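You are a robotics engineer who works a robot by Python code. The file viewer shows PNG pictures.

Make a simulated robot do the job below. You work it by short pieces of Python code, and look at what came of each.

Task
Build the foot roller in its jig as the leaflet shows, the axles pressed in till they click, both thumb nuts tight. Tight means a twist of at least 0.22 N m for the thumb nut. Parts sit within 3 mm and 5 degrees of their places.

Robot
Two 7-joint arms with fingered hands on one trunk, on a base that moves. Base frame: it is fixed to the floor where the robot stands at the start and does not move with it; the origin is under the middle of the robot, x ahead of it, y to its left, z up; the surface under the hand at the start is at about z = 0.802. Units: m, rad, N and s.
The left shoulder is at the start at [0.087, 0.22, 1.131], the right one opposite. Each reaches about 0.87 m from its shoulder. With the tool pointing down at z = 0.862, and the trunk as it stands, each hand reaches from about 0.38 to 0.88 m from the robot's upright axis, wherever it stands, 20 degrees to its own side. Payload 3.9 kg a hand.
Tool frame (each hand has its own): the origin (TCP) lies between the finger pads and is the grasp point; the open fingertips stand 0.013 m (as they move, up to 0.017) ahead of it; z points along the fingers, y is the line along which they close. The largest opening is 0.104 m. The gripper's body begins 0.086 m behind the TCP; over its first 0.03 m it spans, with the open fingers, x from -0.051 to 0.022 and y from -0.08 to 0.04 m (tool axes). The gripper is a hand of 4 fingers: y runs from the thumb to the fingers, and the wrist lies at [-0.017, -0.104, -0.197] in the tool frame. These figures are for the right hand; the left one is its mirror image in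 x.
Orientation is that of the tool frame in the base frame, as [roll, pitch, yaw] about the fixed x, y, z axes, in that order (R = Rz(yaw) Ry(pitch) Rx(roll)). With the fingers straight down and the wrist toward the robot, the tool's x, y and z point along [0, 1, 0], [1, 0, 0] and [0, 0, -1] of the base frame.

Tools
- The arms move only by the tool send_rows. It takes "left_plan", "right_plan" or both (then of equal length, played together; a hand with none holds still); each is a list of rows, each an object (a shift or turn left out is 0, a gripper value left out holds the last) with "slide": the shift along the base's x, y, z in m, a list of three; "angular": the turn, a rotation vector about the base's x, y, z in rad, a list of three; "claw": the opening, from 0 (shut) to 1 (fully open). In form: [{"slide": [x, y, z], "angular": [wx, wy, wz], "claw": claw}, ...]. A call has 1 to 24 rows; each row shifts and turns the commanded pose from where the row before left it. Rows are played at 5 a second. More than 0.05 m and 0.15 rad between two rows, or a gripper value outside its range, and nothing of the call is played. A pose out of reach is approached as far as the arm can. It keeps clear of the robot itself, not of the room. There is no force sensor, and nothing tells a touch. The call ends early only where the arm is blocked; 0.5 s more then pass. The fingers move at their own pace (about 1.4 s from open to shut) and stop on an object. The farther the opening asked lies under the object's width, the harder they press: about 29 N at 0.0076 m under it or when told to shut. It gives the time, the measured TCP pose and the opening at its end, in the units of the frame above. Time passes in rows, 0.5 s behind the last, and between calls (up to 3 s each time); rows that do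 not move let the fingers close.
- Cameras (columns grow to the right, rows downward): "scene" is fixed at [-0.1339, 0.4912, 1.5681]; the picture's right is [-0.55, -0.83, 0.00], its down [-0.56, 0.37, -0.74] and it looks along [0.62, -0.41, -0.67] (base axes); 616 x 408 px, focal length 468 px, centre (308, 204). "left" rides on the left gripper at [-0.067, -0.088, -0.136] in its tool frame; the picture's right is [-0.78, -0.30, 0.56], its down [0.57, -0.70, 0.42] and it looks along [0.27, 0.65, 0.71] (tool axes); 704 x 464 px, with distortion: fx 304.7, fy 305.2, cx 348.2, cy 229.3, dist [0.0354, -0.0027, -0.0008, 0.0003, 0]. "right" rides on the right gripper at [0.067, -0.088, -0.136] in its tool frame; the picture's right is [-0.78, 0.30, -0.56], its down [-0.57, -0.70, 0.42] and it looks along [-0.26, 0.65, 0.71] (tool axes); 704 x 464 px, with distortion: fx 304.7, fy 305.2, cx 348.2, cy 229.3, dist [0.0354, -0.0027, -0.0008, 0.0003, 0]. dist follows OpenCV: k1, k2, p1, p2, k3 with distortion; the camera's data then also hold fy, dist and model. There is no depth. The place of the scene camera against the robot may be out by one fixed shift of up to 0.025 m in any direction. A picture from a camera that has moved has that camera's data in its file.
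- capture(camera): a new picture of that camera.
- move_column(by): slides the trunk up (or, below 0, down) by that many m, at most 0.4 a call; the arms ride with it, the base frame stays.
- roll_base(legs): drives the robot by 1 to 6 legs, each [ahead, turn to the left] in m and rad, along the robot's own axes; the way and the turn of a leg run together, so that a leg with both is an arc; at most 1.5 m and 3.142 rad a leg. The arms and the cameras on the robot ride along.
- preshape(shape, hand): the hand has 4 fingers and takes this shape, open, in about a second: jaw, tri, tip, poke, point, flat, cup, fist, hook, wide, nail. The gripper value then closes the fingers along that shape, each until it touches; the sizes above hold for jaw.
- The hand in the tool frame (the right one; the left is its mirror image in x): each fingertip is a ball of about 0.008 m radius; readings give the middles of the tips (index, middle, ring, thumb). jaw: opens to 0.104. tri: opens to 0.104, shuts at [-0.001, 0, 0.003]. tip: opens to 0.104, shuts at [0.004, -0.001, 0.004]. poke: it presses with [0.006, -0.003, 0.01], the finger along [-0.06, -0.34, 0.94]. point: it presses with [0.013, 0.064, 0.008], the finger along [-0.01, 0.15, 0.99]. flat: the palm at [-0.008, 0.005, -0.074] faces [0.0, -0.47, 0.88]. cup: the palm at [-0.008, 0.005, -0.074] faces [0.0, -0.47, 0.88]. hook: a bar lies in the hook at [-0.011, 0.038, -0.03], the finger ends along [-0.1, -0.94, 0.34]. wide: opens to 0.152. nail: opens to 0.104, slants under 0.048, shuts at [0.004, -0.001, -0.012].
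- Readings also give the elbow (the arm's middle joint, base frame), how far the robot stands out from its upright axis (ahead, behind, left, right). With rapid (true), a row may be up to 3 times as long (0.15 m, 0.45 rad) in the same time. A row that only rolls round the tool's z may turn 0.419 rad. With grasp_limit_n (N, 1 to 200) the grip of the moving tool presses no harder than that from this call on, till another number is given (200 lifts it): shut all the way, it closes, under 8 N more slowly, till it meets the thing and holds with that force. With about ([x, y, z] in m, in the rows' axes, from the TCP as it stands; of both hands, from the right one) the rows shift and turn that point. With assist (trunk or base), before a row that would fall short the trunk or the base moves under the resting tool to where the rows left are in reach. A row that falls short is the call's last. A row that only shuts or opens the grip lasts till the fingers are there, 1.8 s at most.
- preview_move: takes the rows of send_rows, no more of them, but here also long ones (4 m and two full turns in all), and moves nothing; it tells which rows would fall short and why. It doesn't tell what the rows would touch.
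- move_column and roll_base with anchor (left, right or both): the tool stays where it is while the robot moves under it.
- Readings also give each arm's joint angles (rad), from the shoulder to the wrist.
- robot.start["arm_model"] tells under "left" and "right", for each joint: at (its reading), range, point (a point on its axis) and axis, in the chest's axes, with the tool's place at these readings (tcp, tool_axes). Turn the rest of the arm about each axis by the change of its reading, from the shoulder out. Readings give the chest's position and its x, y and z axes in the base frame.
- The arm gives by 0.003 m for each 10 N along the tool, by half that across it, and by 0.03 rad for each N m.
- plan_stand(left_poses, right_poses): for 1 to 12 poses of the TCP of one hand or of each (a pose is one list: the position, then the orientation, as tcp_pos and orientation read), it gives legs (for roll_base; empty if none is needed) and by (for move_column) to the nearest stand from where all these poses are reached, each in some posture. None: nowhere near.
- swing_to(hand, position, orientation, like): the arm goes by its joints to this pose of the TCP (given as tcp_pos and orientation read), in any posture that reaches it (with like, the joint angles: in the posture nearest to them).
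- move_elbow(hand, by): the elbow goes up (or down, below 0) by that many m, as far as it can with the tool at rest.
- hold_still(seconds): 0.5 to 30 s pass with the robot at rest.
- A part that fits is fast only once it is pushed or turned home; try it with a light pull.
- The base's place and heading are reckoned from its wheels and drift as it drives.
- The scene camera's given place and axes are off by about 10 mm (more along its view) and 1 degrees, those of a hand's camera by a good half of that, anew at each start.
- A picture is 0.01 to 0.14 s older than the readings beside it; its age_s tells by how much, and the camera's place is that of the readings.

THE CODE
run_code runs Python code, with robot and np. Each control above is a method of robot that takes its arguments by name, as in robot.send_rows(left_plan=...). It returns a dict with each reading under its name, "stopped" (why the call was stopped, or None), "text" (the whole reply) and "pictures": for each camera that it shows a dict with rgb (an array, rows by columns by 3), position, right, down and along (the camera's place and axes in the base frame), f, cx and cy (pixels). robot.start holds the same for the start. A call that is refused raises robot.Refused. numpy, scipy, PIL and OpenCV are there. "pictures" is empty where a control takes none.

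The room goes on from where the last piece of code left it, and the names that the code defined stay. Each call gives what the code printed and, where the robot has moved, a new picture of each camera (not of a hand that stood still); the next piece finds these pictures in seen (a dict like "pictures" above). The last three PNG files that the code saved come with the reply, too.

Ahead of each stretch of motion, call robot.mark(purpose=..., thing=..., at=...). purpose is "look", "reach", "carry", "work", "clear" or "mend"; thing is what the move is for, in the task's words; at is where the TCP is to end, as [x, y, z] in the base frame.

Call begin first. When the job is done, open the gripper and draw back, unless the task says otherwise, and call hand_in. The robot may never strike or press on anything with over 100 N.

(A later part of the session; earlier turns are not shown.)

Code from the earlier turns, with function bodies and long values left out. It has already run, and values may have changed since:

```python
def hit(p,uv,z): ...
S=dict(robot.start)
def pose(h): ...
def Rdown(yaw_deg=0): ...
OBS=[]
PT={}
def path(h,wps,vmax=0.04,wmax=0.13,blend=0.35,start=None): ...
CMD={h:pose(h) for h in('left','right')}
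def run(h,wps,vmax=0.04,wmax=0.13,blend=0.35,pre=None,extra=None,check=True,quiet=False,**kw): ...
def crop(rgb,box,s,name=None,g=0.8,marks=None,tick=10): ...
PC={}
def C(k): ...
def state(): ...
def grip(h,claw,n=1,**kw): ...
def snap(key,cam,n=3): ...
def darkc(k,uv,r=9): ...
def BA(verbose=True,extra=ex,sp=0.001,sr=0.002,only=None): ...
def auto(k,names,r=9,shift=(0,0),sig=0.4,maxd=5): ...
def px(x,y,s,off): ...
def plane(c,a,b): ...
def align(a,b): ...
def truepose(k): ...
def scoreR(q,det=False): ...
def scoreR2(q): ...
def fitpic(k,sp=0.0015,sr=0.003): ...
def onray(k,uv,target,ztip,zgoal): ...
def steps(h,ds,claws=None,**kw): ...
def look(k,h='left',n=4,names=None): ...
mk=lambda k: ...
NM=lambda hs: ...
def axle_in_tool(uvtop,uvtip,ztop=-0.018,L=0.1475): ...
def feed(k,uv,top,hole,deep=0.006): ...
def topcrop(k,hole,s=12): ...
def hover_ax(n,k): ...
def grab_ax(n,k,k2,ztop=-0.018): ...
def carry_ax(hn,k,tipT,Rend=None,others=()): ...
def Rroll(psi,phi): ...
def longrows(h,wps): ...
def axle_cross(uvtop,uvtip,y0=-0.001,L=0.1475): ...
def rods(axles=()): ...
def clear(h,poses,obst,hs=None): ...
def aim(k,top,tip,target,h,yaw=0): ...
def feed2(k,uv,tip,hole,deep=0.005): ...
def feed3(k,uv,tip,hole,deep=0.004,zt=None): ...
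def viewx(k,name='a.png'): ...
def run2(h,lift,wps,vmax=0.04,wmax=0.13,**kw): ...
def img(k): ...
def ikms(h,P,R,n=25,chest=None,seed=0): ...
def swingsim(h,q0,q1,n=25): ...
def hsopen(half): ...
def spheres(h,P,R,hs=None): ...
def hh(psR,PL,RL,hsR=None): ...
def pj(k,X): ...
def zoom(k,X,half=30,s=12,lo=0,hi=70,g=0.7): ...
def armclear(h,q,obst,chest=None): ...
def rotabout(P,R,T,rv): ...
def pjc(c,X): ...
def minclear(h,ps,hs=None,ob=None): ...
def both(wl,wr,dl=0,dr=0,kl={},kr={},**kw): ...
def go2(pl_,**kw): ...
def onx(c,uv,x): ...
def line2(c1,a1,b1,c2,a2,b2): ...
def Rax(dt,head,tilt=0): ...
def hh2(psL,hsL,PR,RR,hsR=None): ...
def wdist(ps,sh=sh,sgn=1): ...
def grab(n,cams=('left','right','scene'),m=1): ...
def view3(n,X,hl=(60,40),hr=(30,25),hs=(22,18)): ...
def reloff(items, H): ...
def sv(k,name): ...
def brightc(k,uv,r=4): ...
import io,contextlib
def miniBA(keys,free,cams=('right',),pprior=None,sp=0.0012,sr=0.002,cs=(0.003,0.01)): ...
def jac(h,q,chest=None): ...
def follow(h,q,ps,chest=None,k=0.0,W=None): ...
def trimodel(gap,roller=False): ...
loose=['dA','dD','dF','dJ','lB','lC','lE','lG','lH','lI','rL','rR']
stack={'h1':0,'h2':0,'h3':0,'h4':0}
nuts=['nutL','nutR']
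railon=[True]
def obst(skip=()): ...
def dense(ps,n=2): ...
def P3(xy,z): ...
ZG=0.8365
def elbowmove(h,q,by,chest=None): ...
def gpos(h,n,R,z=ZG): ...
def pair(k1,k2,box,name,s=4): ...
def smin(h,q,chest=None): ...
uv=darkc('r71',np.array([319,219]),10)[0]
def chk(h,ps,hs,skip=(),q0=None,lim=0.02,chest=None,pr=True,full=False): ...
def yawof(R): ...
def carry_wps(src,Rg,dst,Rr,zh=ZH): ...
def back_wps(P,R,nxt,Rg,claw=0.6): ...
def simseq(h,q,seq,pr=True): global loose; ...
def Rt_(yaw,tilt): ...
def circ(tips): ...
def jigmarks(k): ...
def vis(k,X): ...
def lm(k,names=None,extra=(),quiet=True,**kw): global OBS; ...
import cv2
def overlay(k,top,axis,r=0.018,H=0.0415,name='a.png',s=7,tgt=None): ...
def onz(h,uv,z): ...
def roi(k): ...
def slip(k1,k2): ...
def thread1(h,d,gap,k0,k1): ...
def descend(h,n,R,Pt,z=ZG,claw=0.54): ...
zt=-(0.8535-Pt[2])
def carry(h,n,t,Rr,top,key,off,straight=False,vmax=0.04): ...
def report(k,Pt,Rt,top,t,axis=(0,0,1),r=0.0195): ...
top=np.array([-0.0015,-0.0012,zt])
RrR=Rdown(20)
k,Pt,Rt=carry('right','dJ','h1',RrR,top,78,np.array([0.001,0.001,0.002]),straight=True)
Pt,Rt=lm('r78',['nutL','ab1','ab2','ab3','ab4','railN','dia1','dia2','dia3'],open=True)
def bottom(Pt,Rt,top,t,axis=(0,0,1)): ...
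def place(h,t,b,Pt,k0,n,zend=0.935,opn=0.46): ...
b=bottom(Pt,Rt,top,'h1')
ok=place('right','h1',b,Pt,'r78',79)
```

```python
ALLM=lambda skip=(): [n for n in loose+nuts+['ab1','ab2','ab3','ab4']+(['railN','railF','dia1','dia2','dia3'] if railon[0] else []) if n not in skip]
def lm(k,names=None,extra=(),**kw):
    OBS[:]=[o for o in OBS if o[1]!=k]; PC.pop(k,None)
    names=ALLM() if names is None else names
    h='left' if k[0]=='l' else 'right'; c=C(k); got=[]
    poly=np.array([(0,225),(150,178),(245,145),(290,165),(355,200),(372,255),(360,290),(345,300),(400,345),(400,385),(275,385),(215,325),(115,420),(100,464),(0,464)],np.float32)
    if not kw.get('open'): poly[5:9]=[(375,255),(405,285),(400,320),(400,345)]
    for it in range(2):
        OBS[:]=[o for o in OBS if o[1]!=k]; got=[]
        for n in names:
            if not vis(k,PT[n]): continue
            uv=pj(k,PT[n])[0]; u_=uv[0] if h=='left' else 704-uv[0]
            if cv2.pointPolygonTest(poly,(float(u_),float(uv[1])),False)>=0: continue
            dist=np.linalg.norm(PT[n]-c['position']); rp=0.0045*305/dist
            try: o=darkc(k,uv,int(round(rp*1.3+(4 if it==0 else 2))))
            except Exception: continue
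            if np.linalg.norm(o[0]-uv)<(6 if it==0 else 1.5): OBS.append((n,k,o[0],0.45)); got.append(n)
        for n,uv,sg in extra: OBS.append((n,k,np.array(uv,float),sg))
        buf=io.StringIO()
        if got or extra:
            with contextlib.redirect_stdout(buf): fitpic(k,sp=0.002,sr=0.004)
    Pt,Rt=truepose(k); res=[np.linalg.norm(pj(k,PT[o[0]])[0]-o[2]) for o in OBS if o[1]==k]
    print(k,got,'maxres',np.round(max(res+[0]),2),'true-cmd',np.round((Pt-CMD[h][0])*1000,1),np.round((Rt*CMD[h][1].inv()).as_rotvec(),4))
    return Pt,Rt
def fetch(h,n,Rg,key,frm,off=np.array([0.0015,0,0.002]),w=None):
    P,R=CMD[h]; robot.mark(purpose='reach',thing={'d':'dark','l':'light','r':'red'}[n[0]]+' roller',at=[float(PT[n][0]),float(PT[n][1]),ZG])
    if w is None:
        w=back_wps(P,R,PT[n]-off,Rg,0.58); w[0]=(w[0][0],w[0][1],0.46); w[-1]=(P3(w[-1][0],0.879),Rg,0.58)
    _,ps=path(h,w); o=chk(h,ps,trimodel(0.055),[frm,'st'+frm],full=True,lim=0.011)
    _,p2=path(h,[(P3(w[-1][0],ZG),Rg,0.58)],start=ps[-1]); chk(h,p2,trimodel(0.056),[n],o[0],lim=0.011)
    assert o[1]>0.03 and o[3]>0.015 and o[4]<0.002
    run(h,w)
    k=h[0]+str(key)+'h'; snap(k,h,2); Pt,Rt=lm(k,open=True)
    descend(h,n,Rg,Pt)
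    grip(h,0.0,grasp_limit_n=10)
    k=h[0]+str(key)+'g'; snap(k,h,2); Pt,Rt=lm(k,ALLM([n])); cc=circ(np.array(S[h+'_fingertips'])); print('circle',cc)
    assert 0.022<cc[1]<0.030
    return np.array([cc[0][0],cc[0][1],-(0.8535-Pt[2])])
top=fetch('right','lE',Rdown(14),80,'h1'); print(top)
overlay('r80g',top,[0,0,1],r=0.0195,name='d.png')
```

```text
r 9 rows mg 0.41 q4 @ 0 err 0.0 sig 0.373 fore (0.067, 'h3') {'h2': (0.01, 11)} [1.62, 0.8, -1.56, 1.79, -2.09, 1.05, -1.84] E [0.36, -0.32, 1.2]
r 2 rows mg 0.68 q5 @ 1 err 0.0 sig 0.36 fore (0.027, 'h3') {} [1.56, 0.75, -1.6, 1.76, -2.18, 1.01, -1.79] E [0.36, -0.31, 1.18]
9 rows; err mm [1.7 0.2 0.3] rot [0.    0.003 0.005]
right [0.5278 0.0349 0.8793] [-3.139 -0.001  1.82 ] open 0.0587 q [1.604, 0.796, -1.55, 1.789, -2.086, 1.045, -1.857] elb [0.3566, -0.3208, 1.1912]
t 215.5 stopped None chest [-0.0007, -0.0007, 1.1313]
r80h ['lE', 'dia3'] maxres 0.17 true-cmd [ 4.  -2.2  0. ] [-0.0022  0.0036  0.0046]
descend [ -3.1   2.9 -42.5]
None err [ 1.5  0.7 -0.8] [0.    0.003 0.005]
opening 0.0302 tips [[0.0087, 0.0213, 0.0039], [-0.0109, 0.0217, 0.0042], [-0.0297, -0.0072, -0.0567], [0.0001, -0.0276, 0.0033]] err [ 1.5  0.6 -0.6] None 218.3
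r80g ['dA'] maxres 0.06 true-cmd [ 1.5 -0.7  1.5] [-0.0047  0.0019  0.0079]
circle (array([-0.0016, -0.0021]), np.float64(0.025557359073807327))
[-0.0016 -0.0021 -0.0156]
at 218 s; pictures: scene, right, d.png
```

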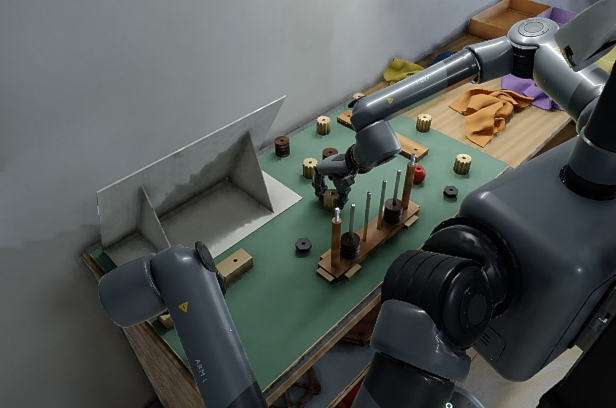

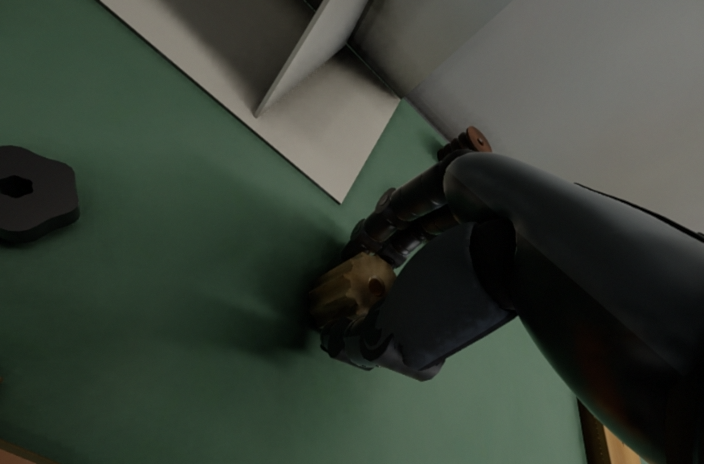

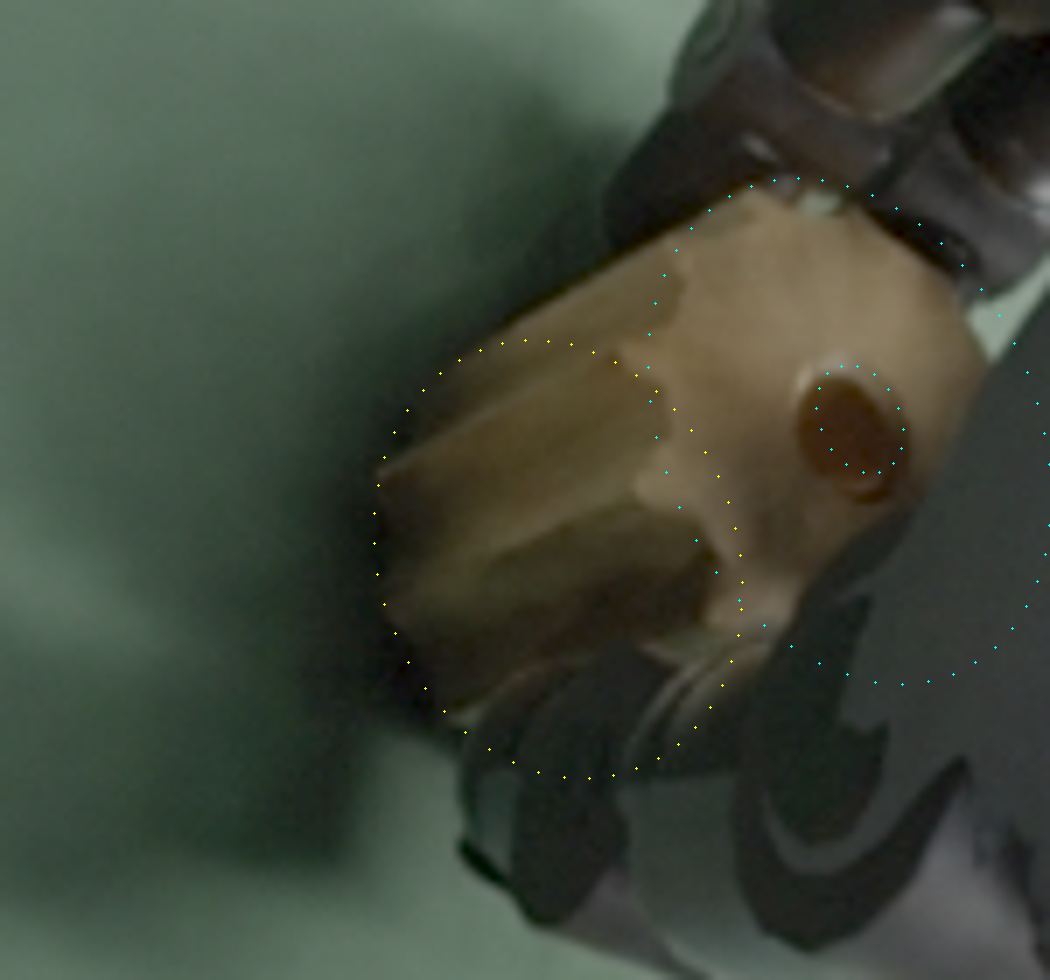

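```python
robot.mark(purpose='carry',thing='light roller, layer 1',at=[0.383,0.047,0.935])
k,Pt,Rt=carry('right','lE','h2',RrR,top,81,np.array([0.002,-0.001,0.0035]))
bot=report(k,Pt,Rt,top,'h2')
```

```text
r 8 rows mg 0.32 q4 @ 7 err 0.0 sig 0.372 fore (0.042, 'h3') {'h2': (0.009, 26)} [1.83, 0.92, -1.35, 2.19, -1.83, 1.29, -1.73] E [0.33, -0.33, 1.27]
8 rows; err mm [0.5 0.1 0.4] rot [-0.002 -0.004  0.   ]
right [0.3828 0.0507 1.0018] [3.138 0.003 1.92 ] open 0.0285 q [1.841, 0.923, -1.356, 2.192, -1.833, 1.29, -1.728] elb [0.3274, -0.3354, 1.2686]
t 220.4 stopped None chest [-0.0017, 0.0008, 1.1318]
0.0285 (array([-0.0005, -0.0023]), np.float64(0.02531619480224798))
r81 ['lI', 'nutL', 'ab2', 'ab3', 'ab4', 'railN', 'dia2', 'dia3'] maxres 0.59 true-cmd [ 2.4 -0.9  1.9] [-0.0004 -0.0035  0.0033]
bottom - axle top [0.5 0.1 9.8] lean deg [-0.2  0. ]
at 220 s; pictures: scene, right, a.png, b.png, c.png
```

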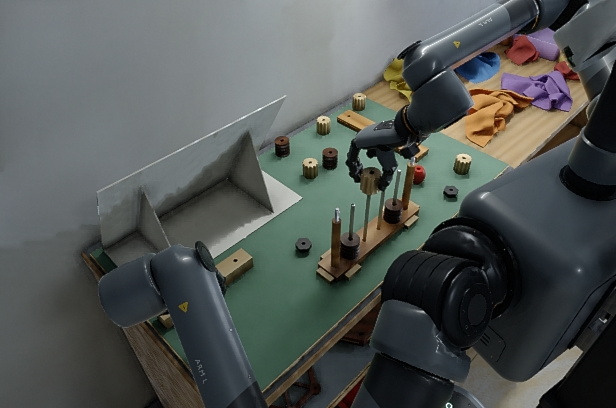

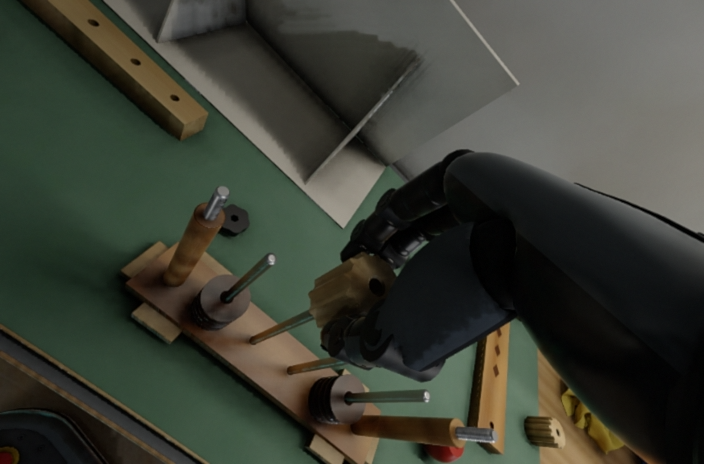

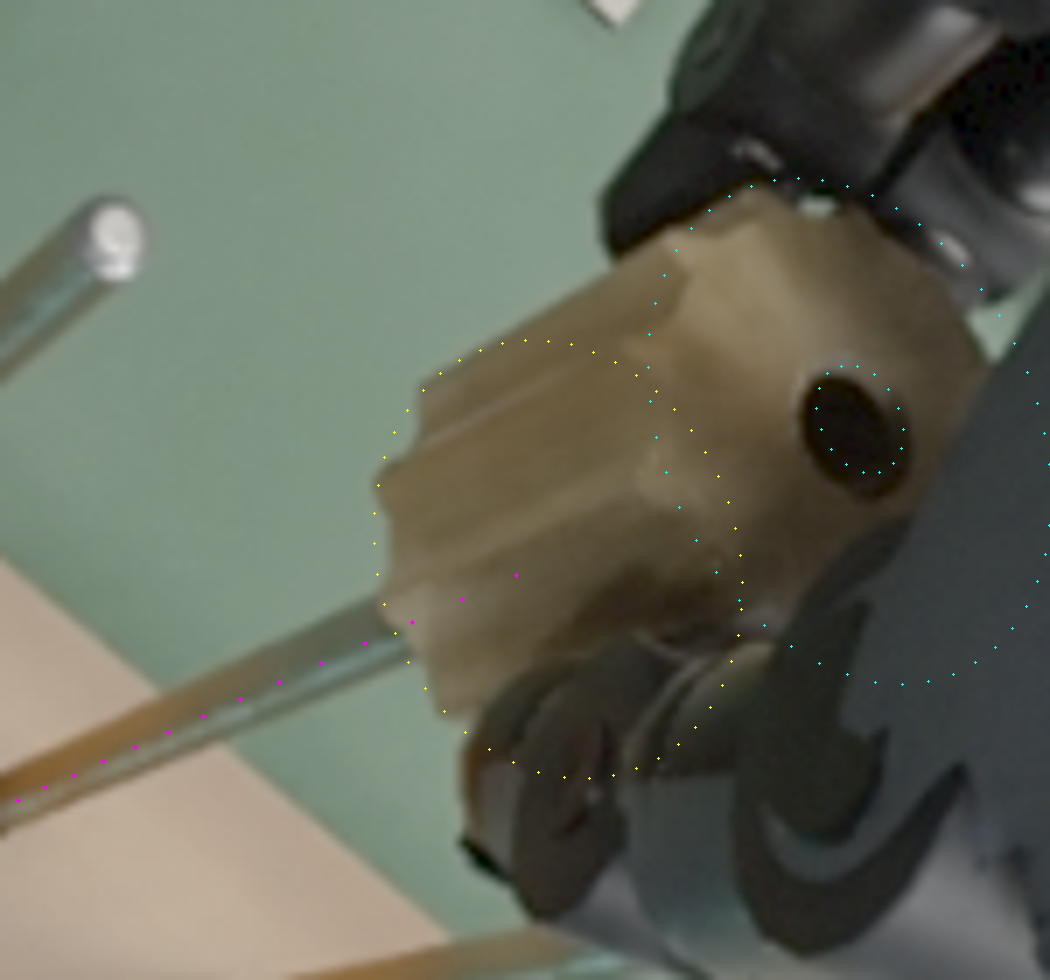

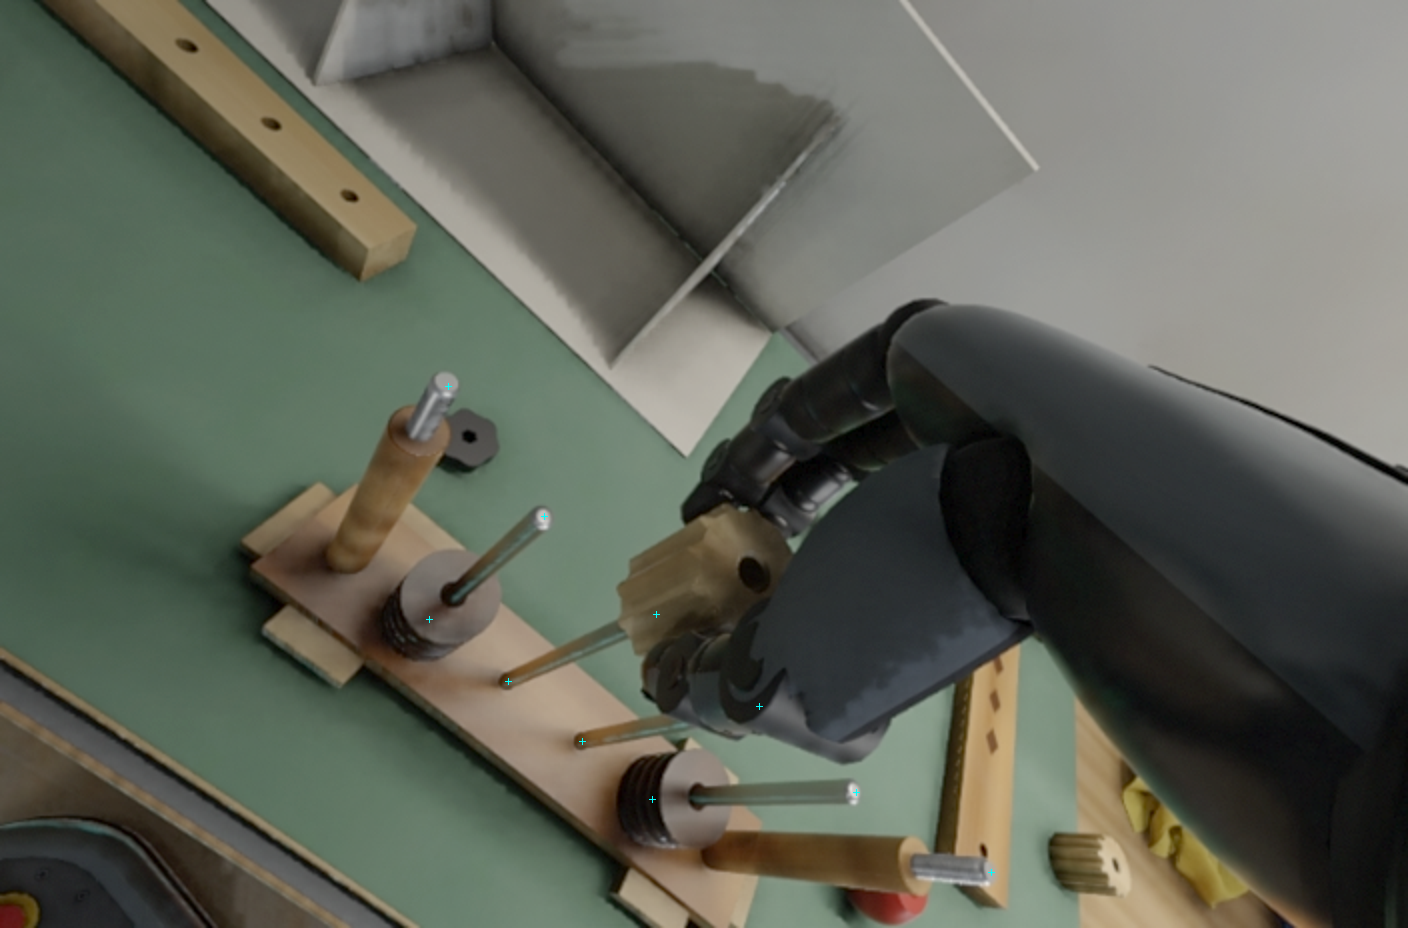

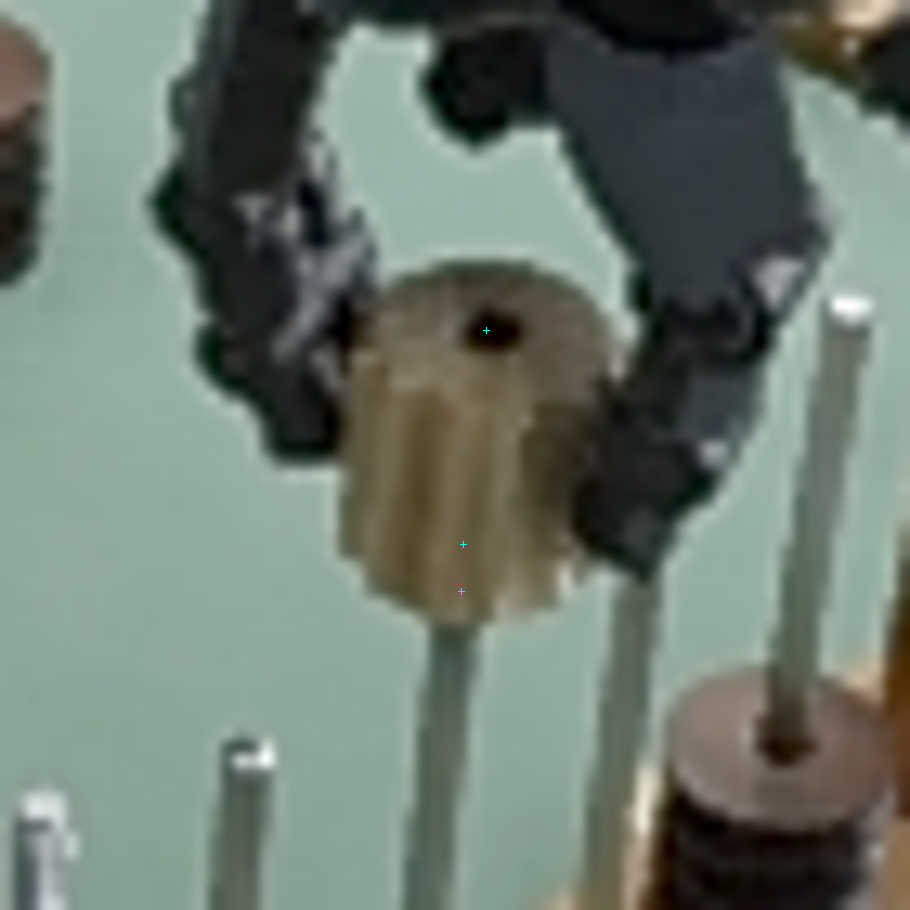

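```python
b=bottom(Pt,Rt,top,'h2'); b[:2]*=0.5
ok=place('right','h2',b,Pt,'r81',82); print(ok); assert ok
crop(img('r82c'),(150,170,470,420),3,'d.png',g=0.6)
top=fetch('right','lG',Rdown(-20),83,'h2',off=np.array([0.002,-0.001,0.002])); print(top)
robot.mark(purpose='carry',thing='light roller, layer 1',at=[0.393,0.0,0.935])
k,Pt,Rt=carry('right','lG','h3',RrR,top,84,np.array([0.0023,-0.001,0.0025]))
bot=report(k,Pt,Rt,top,'h3')
```

```text
bottom - axle top [0.5 0.1 9. ]
err mm [ 1.2  0.3 -2. ] rot [-0.004 -0.001 -0.001] pos [0.3832 0.0508 0.9775] open 0.0287 None 221.8
give [ 0.7  0.1 -2.3] slip (np.int64(0), np.int64(0), 0.99)
err mm [0.8 0.4 1. ] rot [-0.004  0.001  0.002] pos [0.3828 0.0509 0.9341] open 0.0288 None 223.1
slip (np.int64(1), np.int64(-1), 0.87)
opening 0.0484 tips [[0.0098, 0.031, 0.0043], [-0.0112, 0.0323, 0.0041], [-0.0297, -0.0069, -0.0552], [-0.0006, -0.0331, 0.0035]] err [0.7 0.6 1. ] None 224.4
True
r 15 rows mg 0.22 q4 @ 13 err 0.0 sig 0.318 fore (0.137, 'studR') {'h3': (0.01, 11)} [1.44, 1.89, -1.67, 2.3, -2.15, 0.95, -1.81] E [0.11, -0.5, 1.23]
r 2 rows mg 0.23 q4 @ 0 err 0.0 sig 0.307 fore (0.169, 'nutR') {} [1.38, 1.8, -1.71, 2.26, -2.3, 0.91, -1.68] E [0.14, -0.5, 1.22]
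15 rows; err mm [ 0.3  1.4 -0.8] rot [0.001 0.    0.003]
right [ 0.4479 -0.3129  0.8782] [-3.141 -0.001  1.225] open 0.0575 q [1.396, 1.89, -1.616, 2.3, -2.15, 0.948, -1.806] elb [0.1129, -0.4991, 1.2302]
t 228.0 stopped None chest [-0.0016, 0.0009, 1.1318]
r83h ['lG', 'lI', 'rR', 'nutR', 'railN', 'dia1', 'dia2', 'dia3'] maxres 0.18 true-cmd [ 1.8 -1.3  1.3] [-0.0008  0.0008  0.0041]
descend [  0.    1.2 -43.8]
None err [ 1.3 -1.   0.1] [ 0.002 -0.003  0.003]
opening 0.0331 tips [[0.009, 0.0233, 0.0043], [-0.0104, 0.0235, 0.004], [-0.0297, -0.0067, -0.0595], [0.0001, -0.026, 0.0035]] err [ 1.1 -1.  -0. ] None 231.3
r83g ['lI', 'rR', 'railN', 'dia2', 'dia3'] maxres 0.26 true-cmd [ 2.6 -2.9  0.7] [-0.0007 -0.0002  0.0036]
circle (array([-0.0009, -0.0004]), np.float64(0.025663266896468966))
[-0.0009 -0.0004 -0.0176]
r 13 rows mg 0.19 q4 @ 1 err 0.0 sig 0.316 fore (0.141, 'studR') {'h3': (0.008, 28)} [1.8, 1.13, -1.38, 2.29, -1.82, 1.22, -1.82] E [0.3, -0.38, 1.27]
13 rows; err mm [-0.7 -1.2  0.2] rot [0.    0.003 0.004]
right [0.3901 0.0013 1.0006] [-3.139 -0.001  1.924] open 0.03 q [1.812, 1.136, -1.388, 2.292, -1.812, 1.204, -1.831] elb [0.2986, -0.3871, 1.2681]
t 234.4 stopped None chest [0.0005, -0.0015, 1.133]
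0.03 (array([ 0.0011, -0.0007]), np.float64(0.025294034312867374))
r84 ['lI', 'rR', 'nutL', 'ab3', 'ab4', 'railN', 'dia3'] maxres 0.58 true-cmd [ 3.  -1.9  2. ] [ 0.0034 -0.0022 -0.0005]
bottom - axle top [ 0.8 -0.8 11. ] lean deg [-0.1 -0.2]
at 234 s; pictures: scene, right, a.png, b.png, c.png
```

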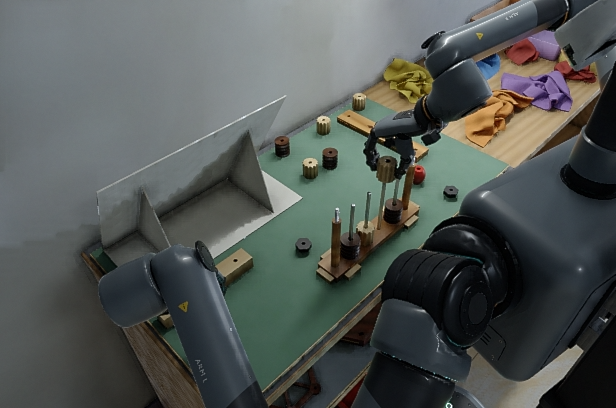

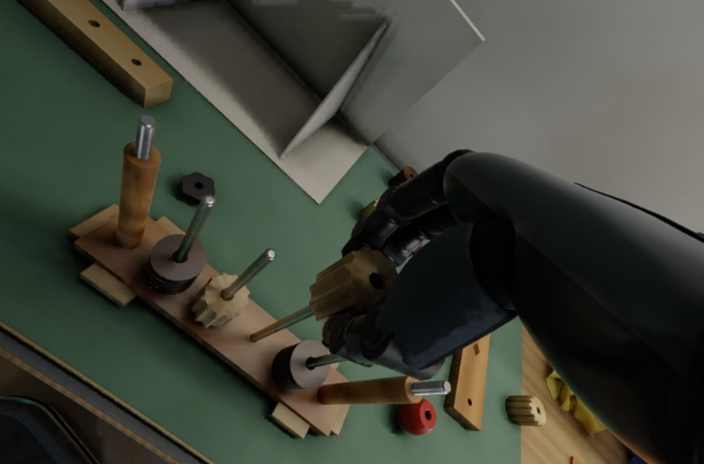

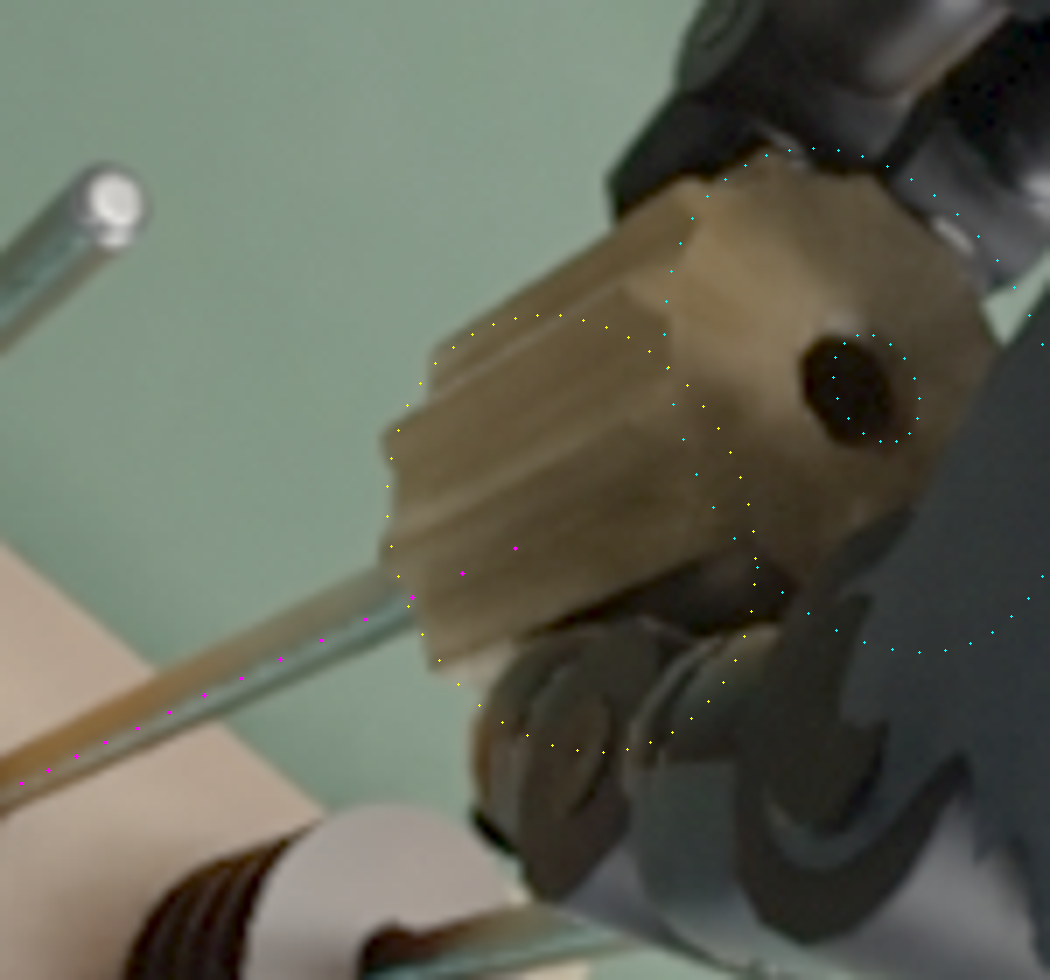

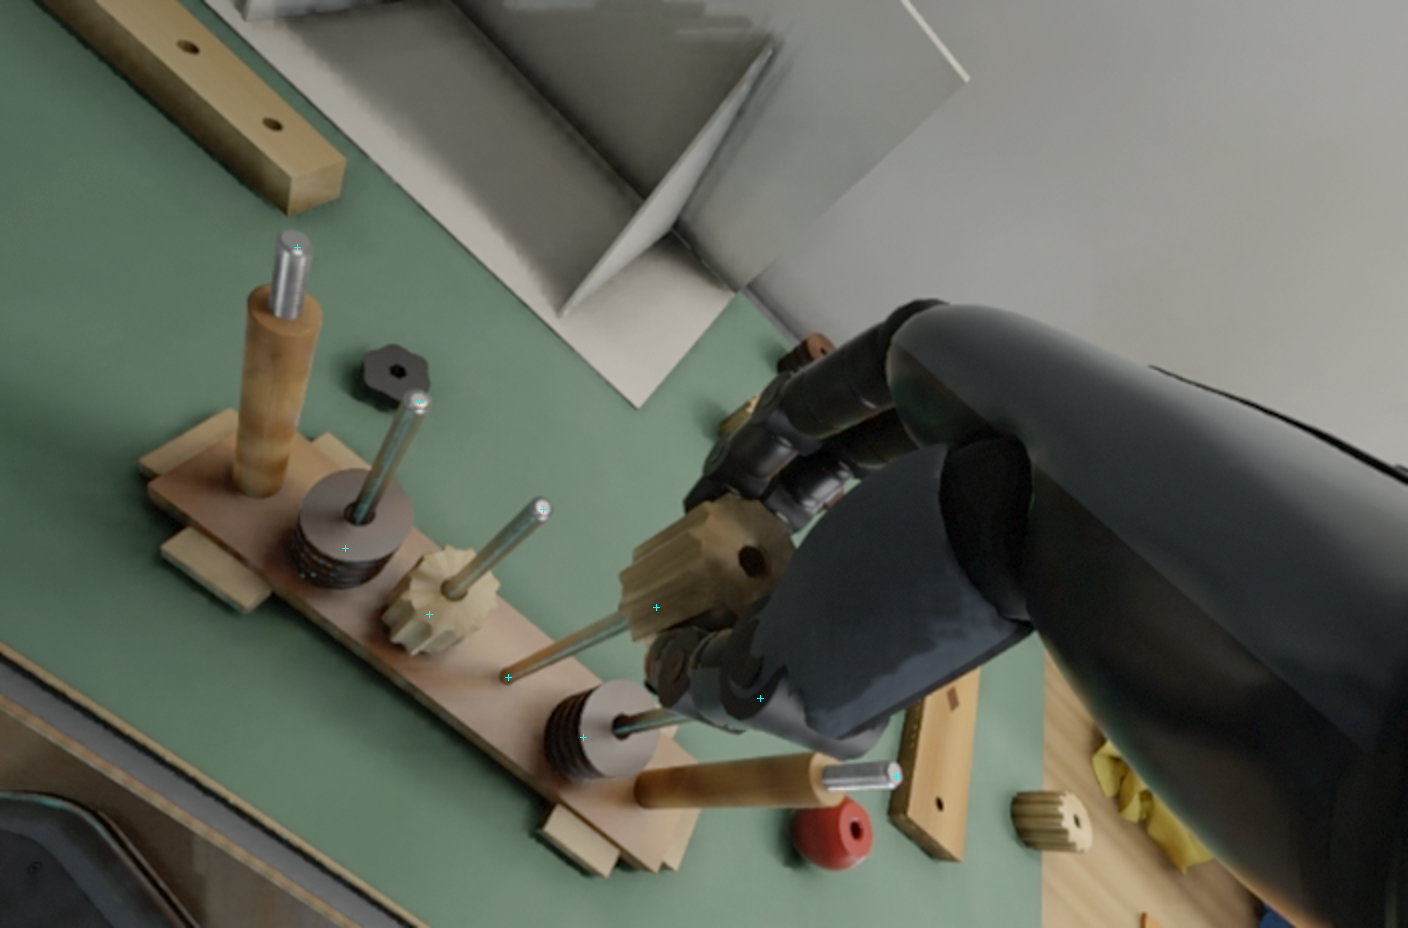

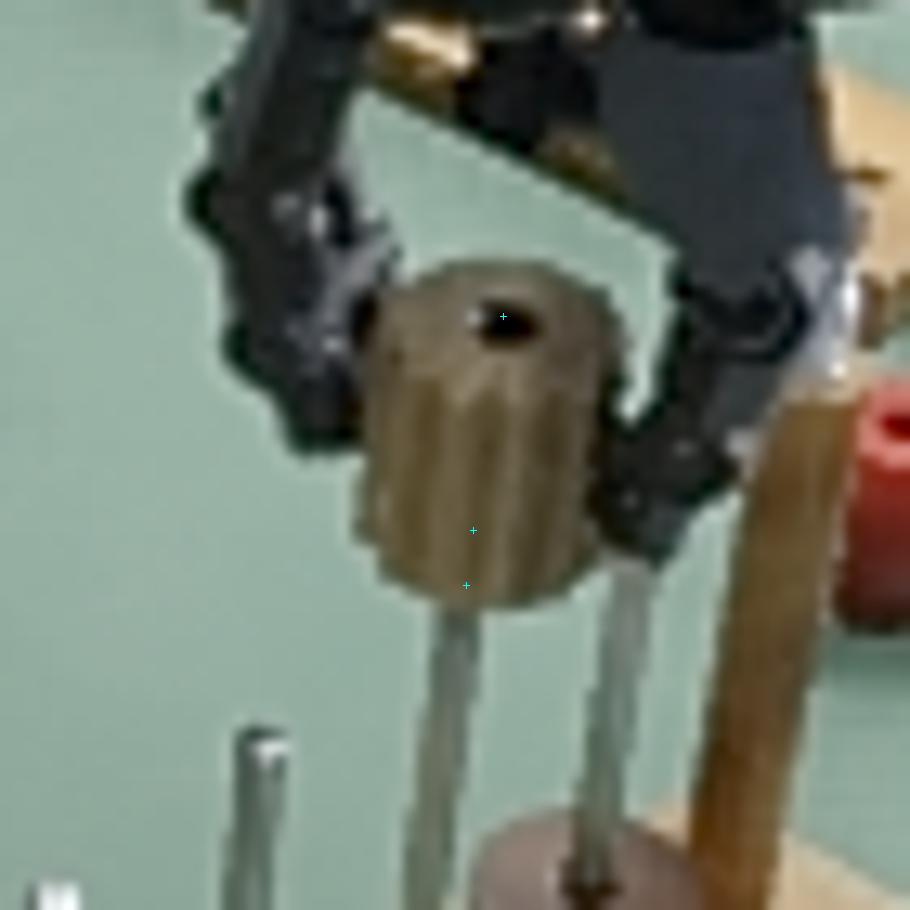

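```python
b=bottom(Pt,Rt,top,'h3'); b[:2]=[0.0006,-0.0005]
ok=place('right','h3',b,Pt,'r84',85); print(ok); assert ok
topR=fetch('right','lI',Rdown(-20),86,'h3',off=np.array([0.002,-0.001,0.002])); print(topR)
robot.mark(purpose='reach',thing='red roller, layer 2',at=[0.341,0.42,ZG])
snap('l86','left',3); Pt,Rt=lm('l86',open=True)
crop(img('l86'),(0,0,704,464),2,'b.png',g=0.65,marks=pj('l86',[PT[n] for n in ALLM()]))
uv=darkc('l86',pj('l86',PT['rL'])[0],10)[0]; print(hit(C('l86'),uv,0.8535),PT['rL'])
snap('s86','scene',2); crop(img('s86'),(300,130,460,290),6,'c.png',g=0.7)
overlay('r86g',topR,[0,0,1],r=0.0195)
```

```text
bottom - axle top [ 0.8 -0.8 10.2]
err mm [1.  0.2 2. ] rot [-0.001  0.005  0.004] pos [0.3912 0.0032 0.9793] open 0.03 None 235.8
give [1.7 1.4 1.9] slip (np.int64(-1), np.int64(0), 0.97)
err mm [ 1.1 -1.5  0.9] rot [0.    0.003 0.004] pos [0.3913 0.0015 0.9339] open 0.0302 None 237.1
slip (np.int64(4), np.int64(-2), 0.73)
SLIPPED
False
Traceback (most recent call last):
  File "code162", line 3, in <module>
    ok=place('right','h3',b,Pt,'r84',85); print(ok); assert ok
                                                            ^^
AssertionError
at 237 s; pictures: scene, right
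```

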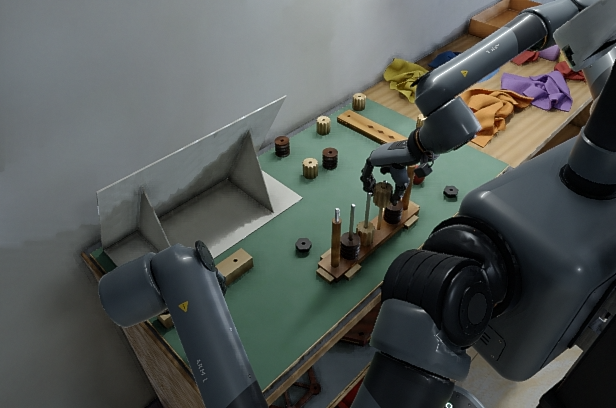

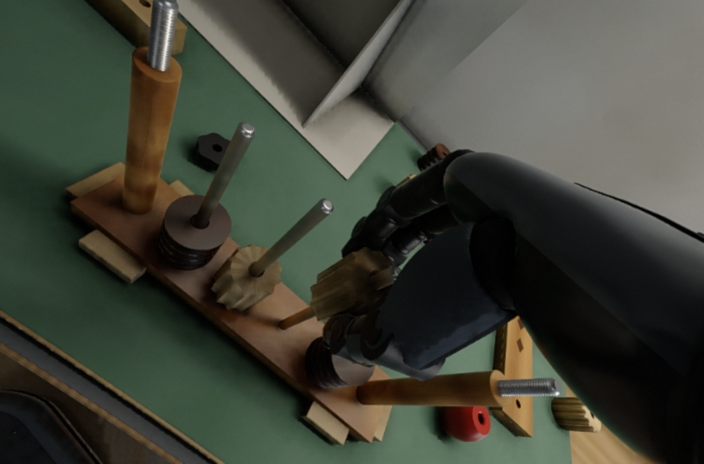

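```python
overlay('r85b',top,[0,0,1],r=0.0195)
def slip(k1,k2):
    a=img(k1).astype(np.float32).mean(2); b=img(k2).astype(np.float32).mean(2)
    x0,x1=(346,384) if k1[0]=='l' else (320,360)
    r=cv2.matchTemplate(b[262-15:308+15,x0-15:x1+15],a[262:308,x0:x1],cv2.TM_CCOEFF_NORMED); j=np.unravel_index(r.argmax(),r.shape)
    return (int(j[1]-15),int(j[0]-15),round(float(r.max()),2))
print(slip('r84','r85b'),slip('r81','r82b'),slip('r78','r79b'),slip('l72','l74'))
```

```text
(9, -5, 0.9) (1, -1, 0.95) (-1, 1, 0.99) (0, 0, 0.98)
at 237 s; pictures: a.png
```

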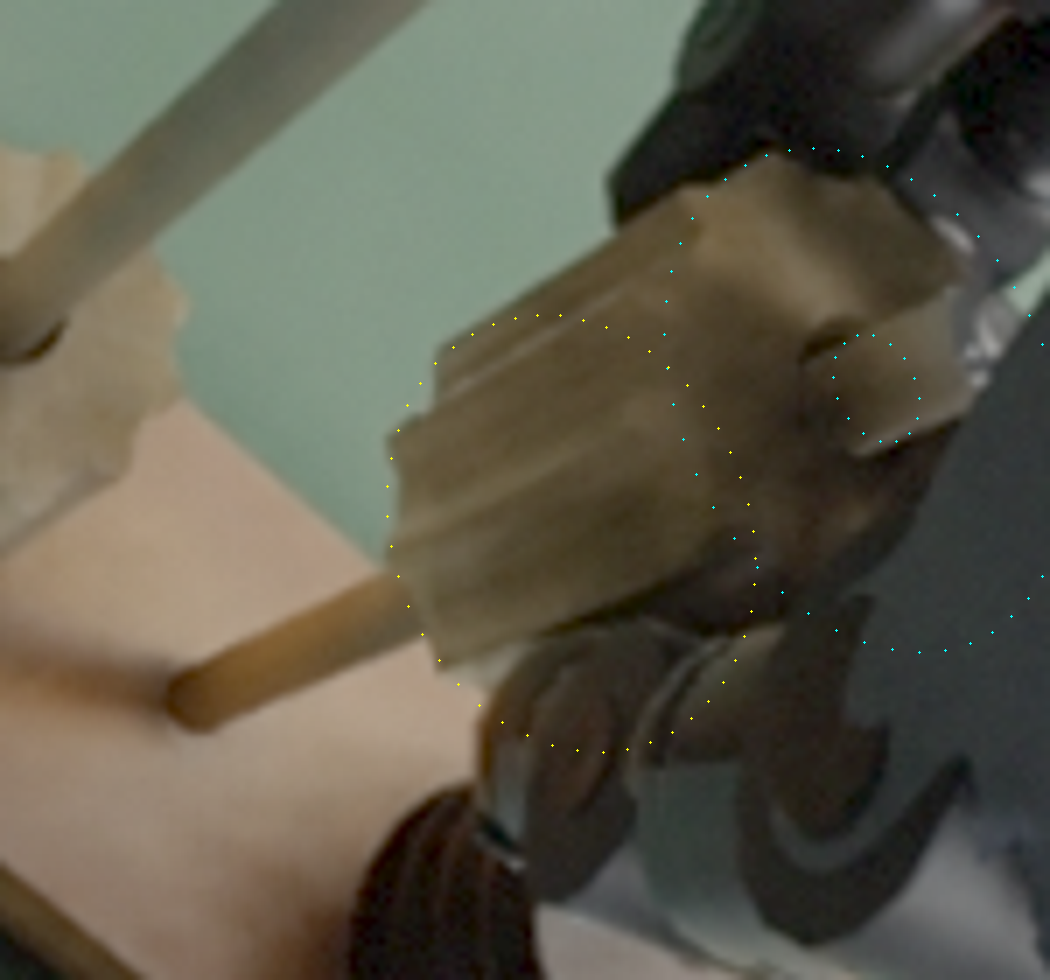

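```python
def slip(k1,k2):
    a=roi(k1); b=img(k2).astype(np.float32).mean(2); x0=322 if k1[0]=='l' else 315
    a=a[8:52,4:-14] if k1[0]=='l' else a[8:52,14:-4]; x0+=4 if k1[0]=='l' else 14
    r=cv2.matchTemplate(b[260-15:304+15,x0-15:x0+a.shape[1]+15],a,cv2.TM_CCOEFF_NORMED); j=np.unravel_index(r.argmax(),r.shape)
    return (int(j[1]-15),int(j[0]-15),round(float(r.max()),2))
def thread1(h,d,gap,k0,k1):
    steps(h,[[0.6*d[0],0.6*d[1],-0.25*gap],[0.4*d[0],0.4*d[1],-0.3*gap],[0,0,-0.3*gap],[0,0,-0.004-0.15*gap],[0,0,-0.005],[0,0,-0.004]])
    snap(k1,h,1); e1=pose(h)[0]-CMD[h][0]; sp=slip(k0,k1); print('slip',sp)
    return e1[2]<(0.0045 if h=='right' else 0.0065) and abs(sp[0])<=3 and abs(sp[1])<=3
def place(h,t,b,Pt,k0,n,zend=0.935,opn=0.46):
    ok=thread1(h,-b[:2],b[2],k0,h[0]+str(n)+'a')
    if not ok: print('NOT THREADED?'); return False
    rest=Pt[2]-b[2]-0.013-zend
    m=max(2,int(np.ceil(rest/0.012))); w=np.ones(m); w[-1]=0.6; w[0]=0.8; w/=w.sum()
    steps(h,[[0,0,-rest*x] for x in w]); snap(h[0]+str(n)+'b',h,1)
    if (pose(h)[0]-CMD[h][0])[2]>0.0065: print('HELD UP?'); return False
    robot.mark(purpose='clear',thing='roller',at=[float(PT[t][0])+0.05,float(PT[t][1])+0.01,1.0])
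    grip(h,opn); stack[t]+=1; snap(h[0]+str(n)+'c',h,1); return True
robot.mark(purpose='clear',thing='light roller, layer 1',at=[0.44,0.01,1.0])
grip('right',0.46); stack['h3']+=1
topR=fetch('right','lI',Rdown(-20),86,'h3',off=np.array([0.002,-0.001,0.002])); print(topR)
snap('l86','left',3); Pt,Rt=lm('l86',open=True)
crop(img('l86'),(0,0,704,464),2,'b.png',g=0.65,marks=pj('l86',[PT[n] for n in ALLM()]))
uv=darkc('l86',pj('l86',PT['rL'])[0],10)[0]; print(hit(C('l86'),uv,0.8535),PT['rL'])
snap('s86','scene',2); crop(img('s86'),(300,130,460,290),6,'c.png',g=0.7)
overlay('r86g',topR,[0,0,1],r=0.0195)
```

```text
opening 0.0467 tips [[0.0103, 0.0316, 0.0037], [-0.0107, 0.0326, 0.0042], [-0.0298, -0.0075, -0.0547], [-0.0004, -0.0333, 0.0033]] err [1.3 0.6 0.5] None 238.4
r 15 rows mg 0.21 q4 @ 0 err 0.0 sig 0.29 fore (0.155, 'studR') {'h4': (0.009, 11)} [1.44, 1.42, -1.65, 1.49, -1.86, 0.8, -2.2] E [0.24, -0.46, 1.2]
r 2 rows mg 0.83 q7 @ 0 err 0.0 sig 0.265 fore (0.166, 'rail0') {} [1.38, 1.37, -1.67, 1.46, -1.92, 0.74, -2.14] E [0.25, -0.46, 1.19]
15 rows; err mm [0.6 1.5 0.8] rot [-0.     0.005 -0.001]
right [ 0.6412 -0.3605  0.8798] [-3.137  0.002  1.221] open 0.061 q [1.424, 1.414, -1.623, 1.491, -1.861, 0.819, -2.206] elb [0.244, -0.46, 1.1981]
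t 241.9 stopped None chest [0.0009, -0.0, 1.1309]
r86h ['lH', 'lI', 'railF'] maxres 0.04 true-cmd [ 2.9 -0.   1.9] [-0.0035  0.0039  0.0018]
descend [ -1.1  -0.  -44.4]
None err [ 1.   1.1 -0.6] [-0.001  0.003 -0.001]
opening 0.0321 tips [[0.0089, 0.0232, 0.0039], [-0.0112, 0.0228, 0.0043], [-0.0295, -0.0062, -0.0585], [-0.0003, -0.0265, 0.0028]] err [ 1.   1.1 -0.8] None 244.9
r86g [] maxres 0 true-cmd [-1.5 -1.7  4.5] [-0.0033 -0.0012 -0.    ]
circle (array([-0.0007, -0.0007]), np.float64(0.025774210900375284))
[-0.0007 -0.0007 -0.0143]
l86 ['lC', 'rL', 'nutL'] maxres 0.25 true-cmd [ 0.3 -0.4  5.6] [0.0017 0.0006 0.002 ]
[0.3418 0.4202 0.8535] [0.3414 0.4203 0.8543]
at 245 s; pictures: scene, right, b.png, c.png, a.png
```

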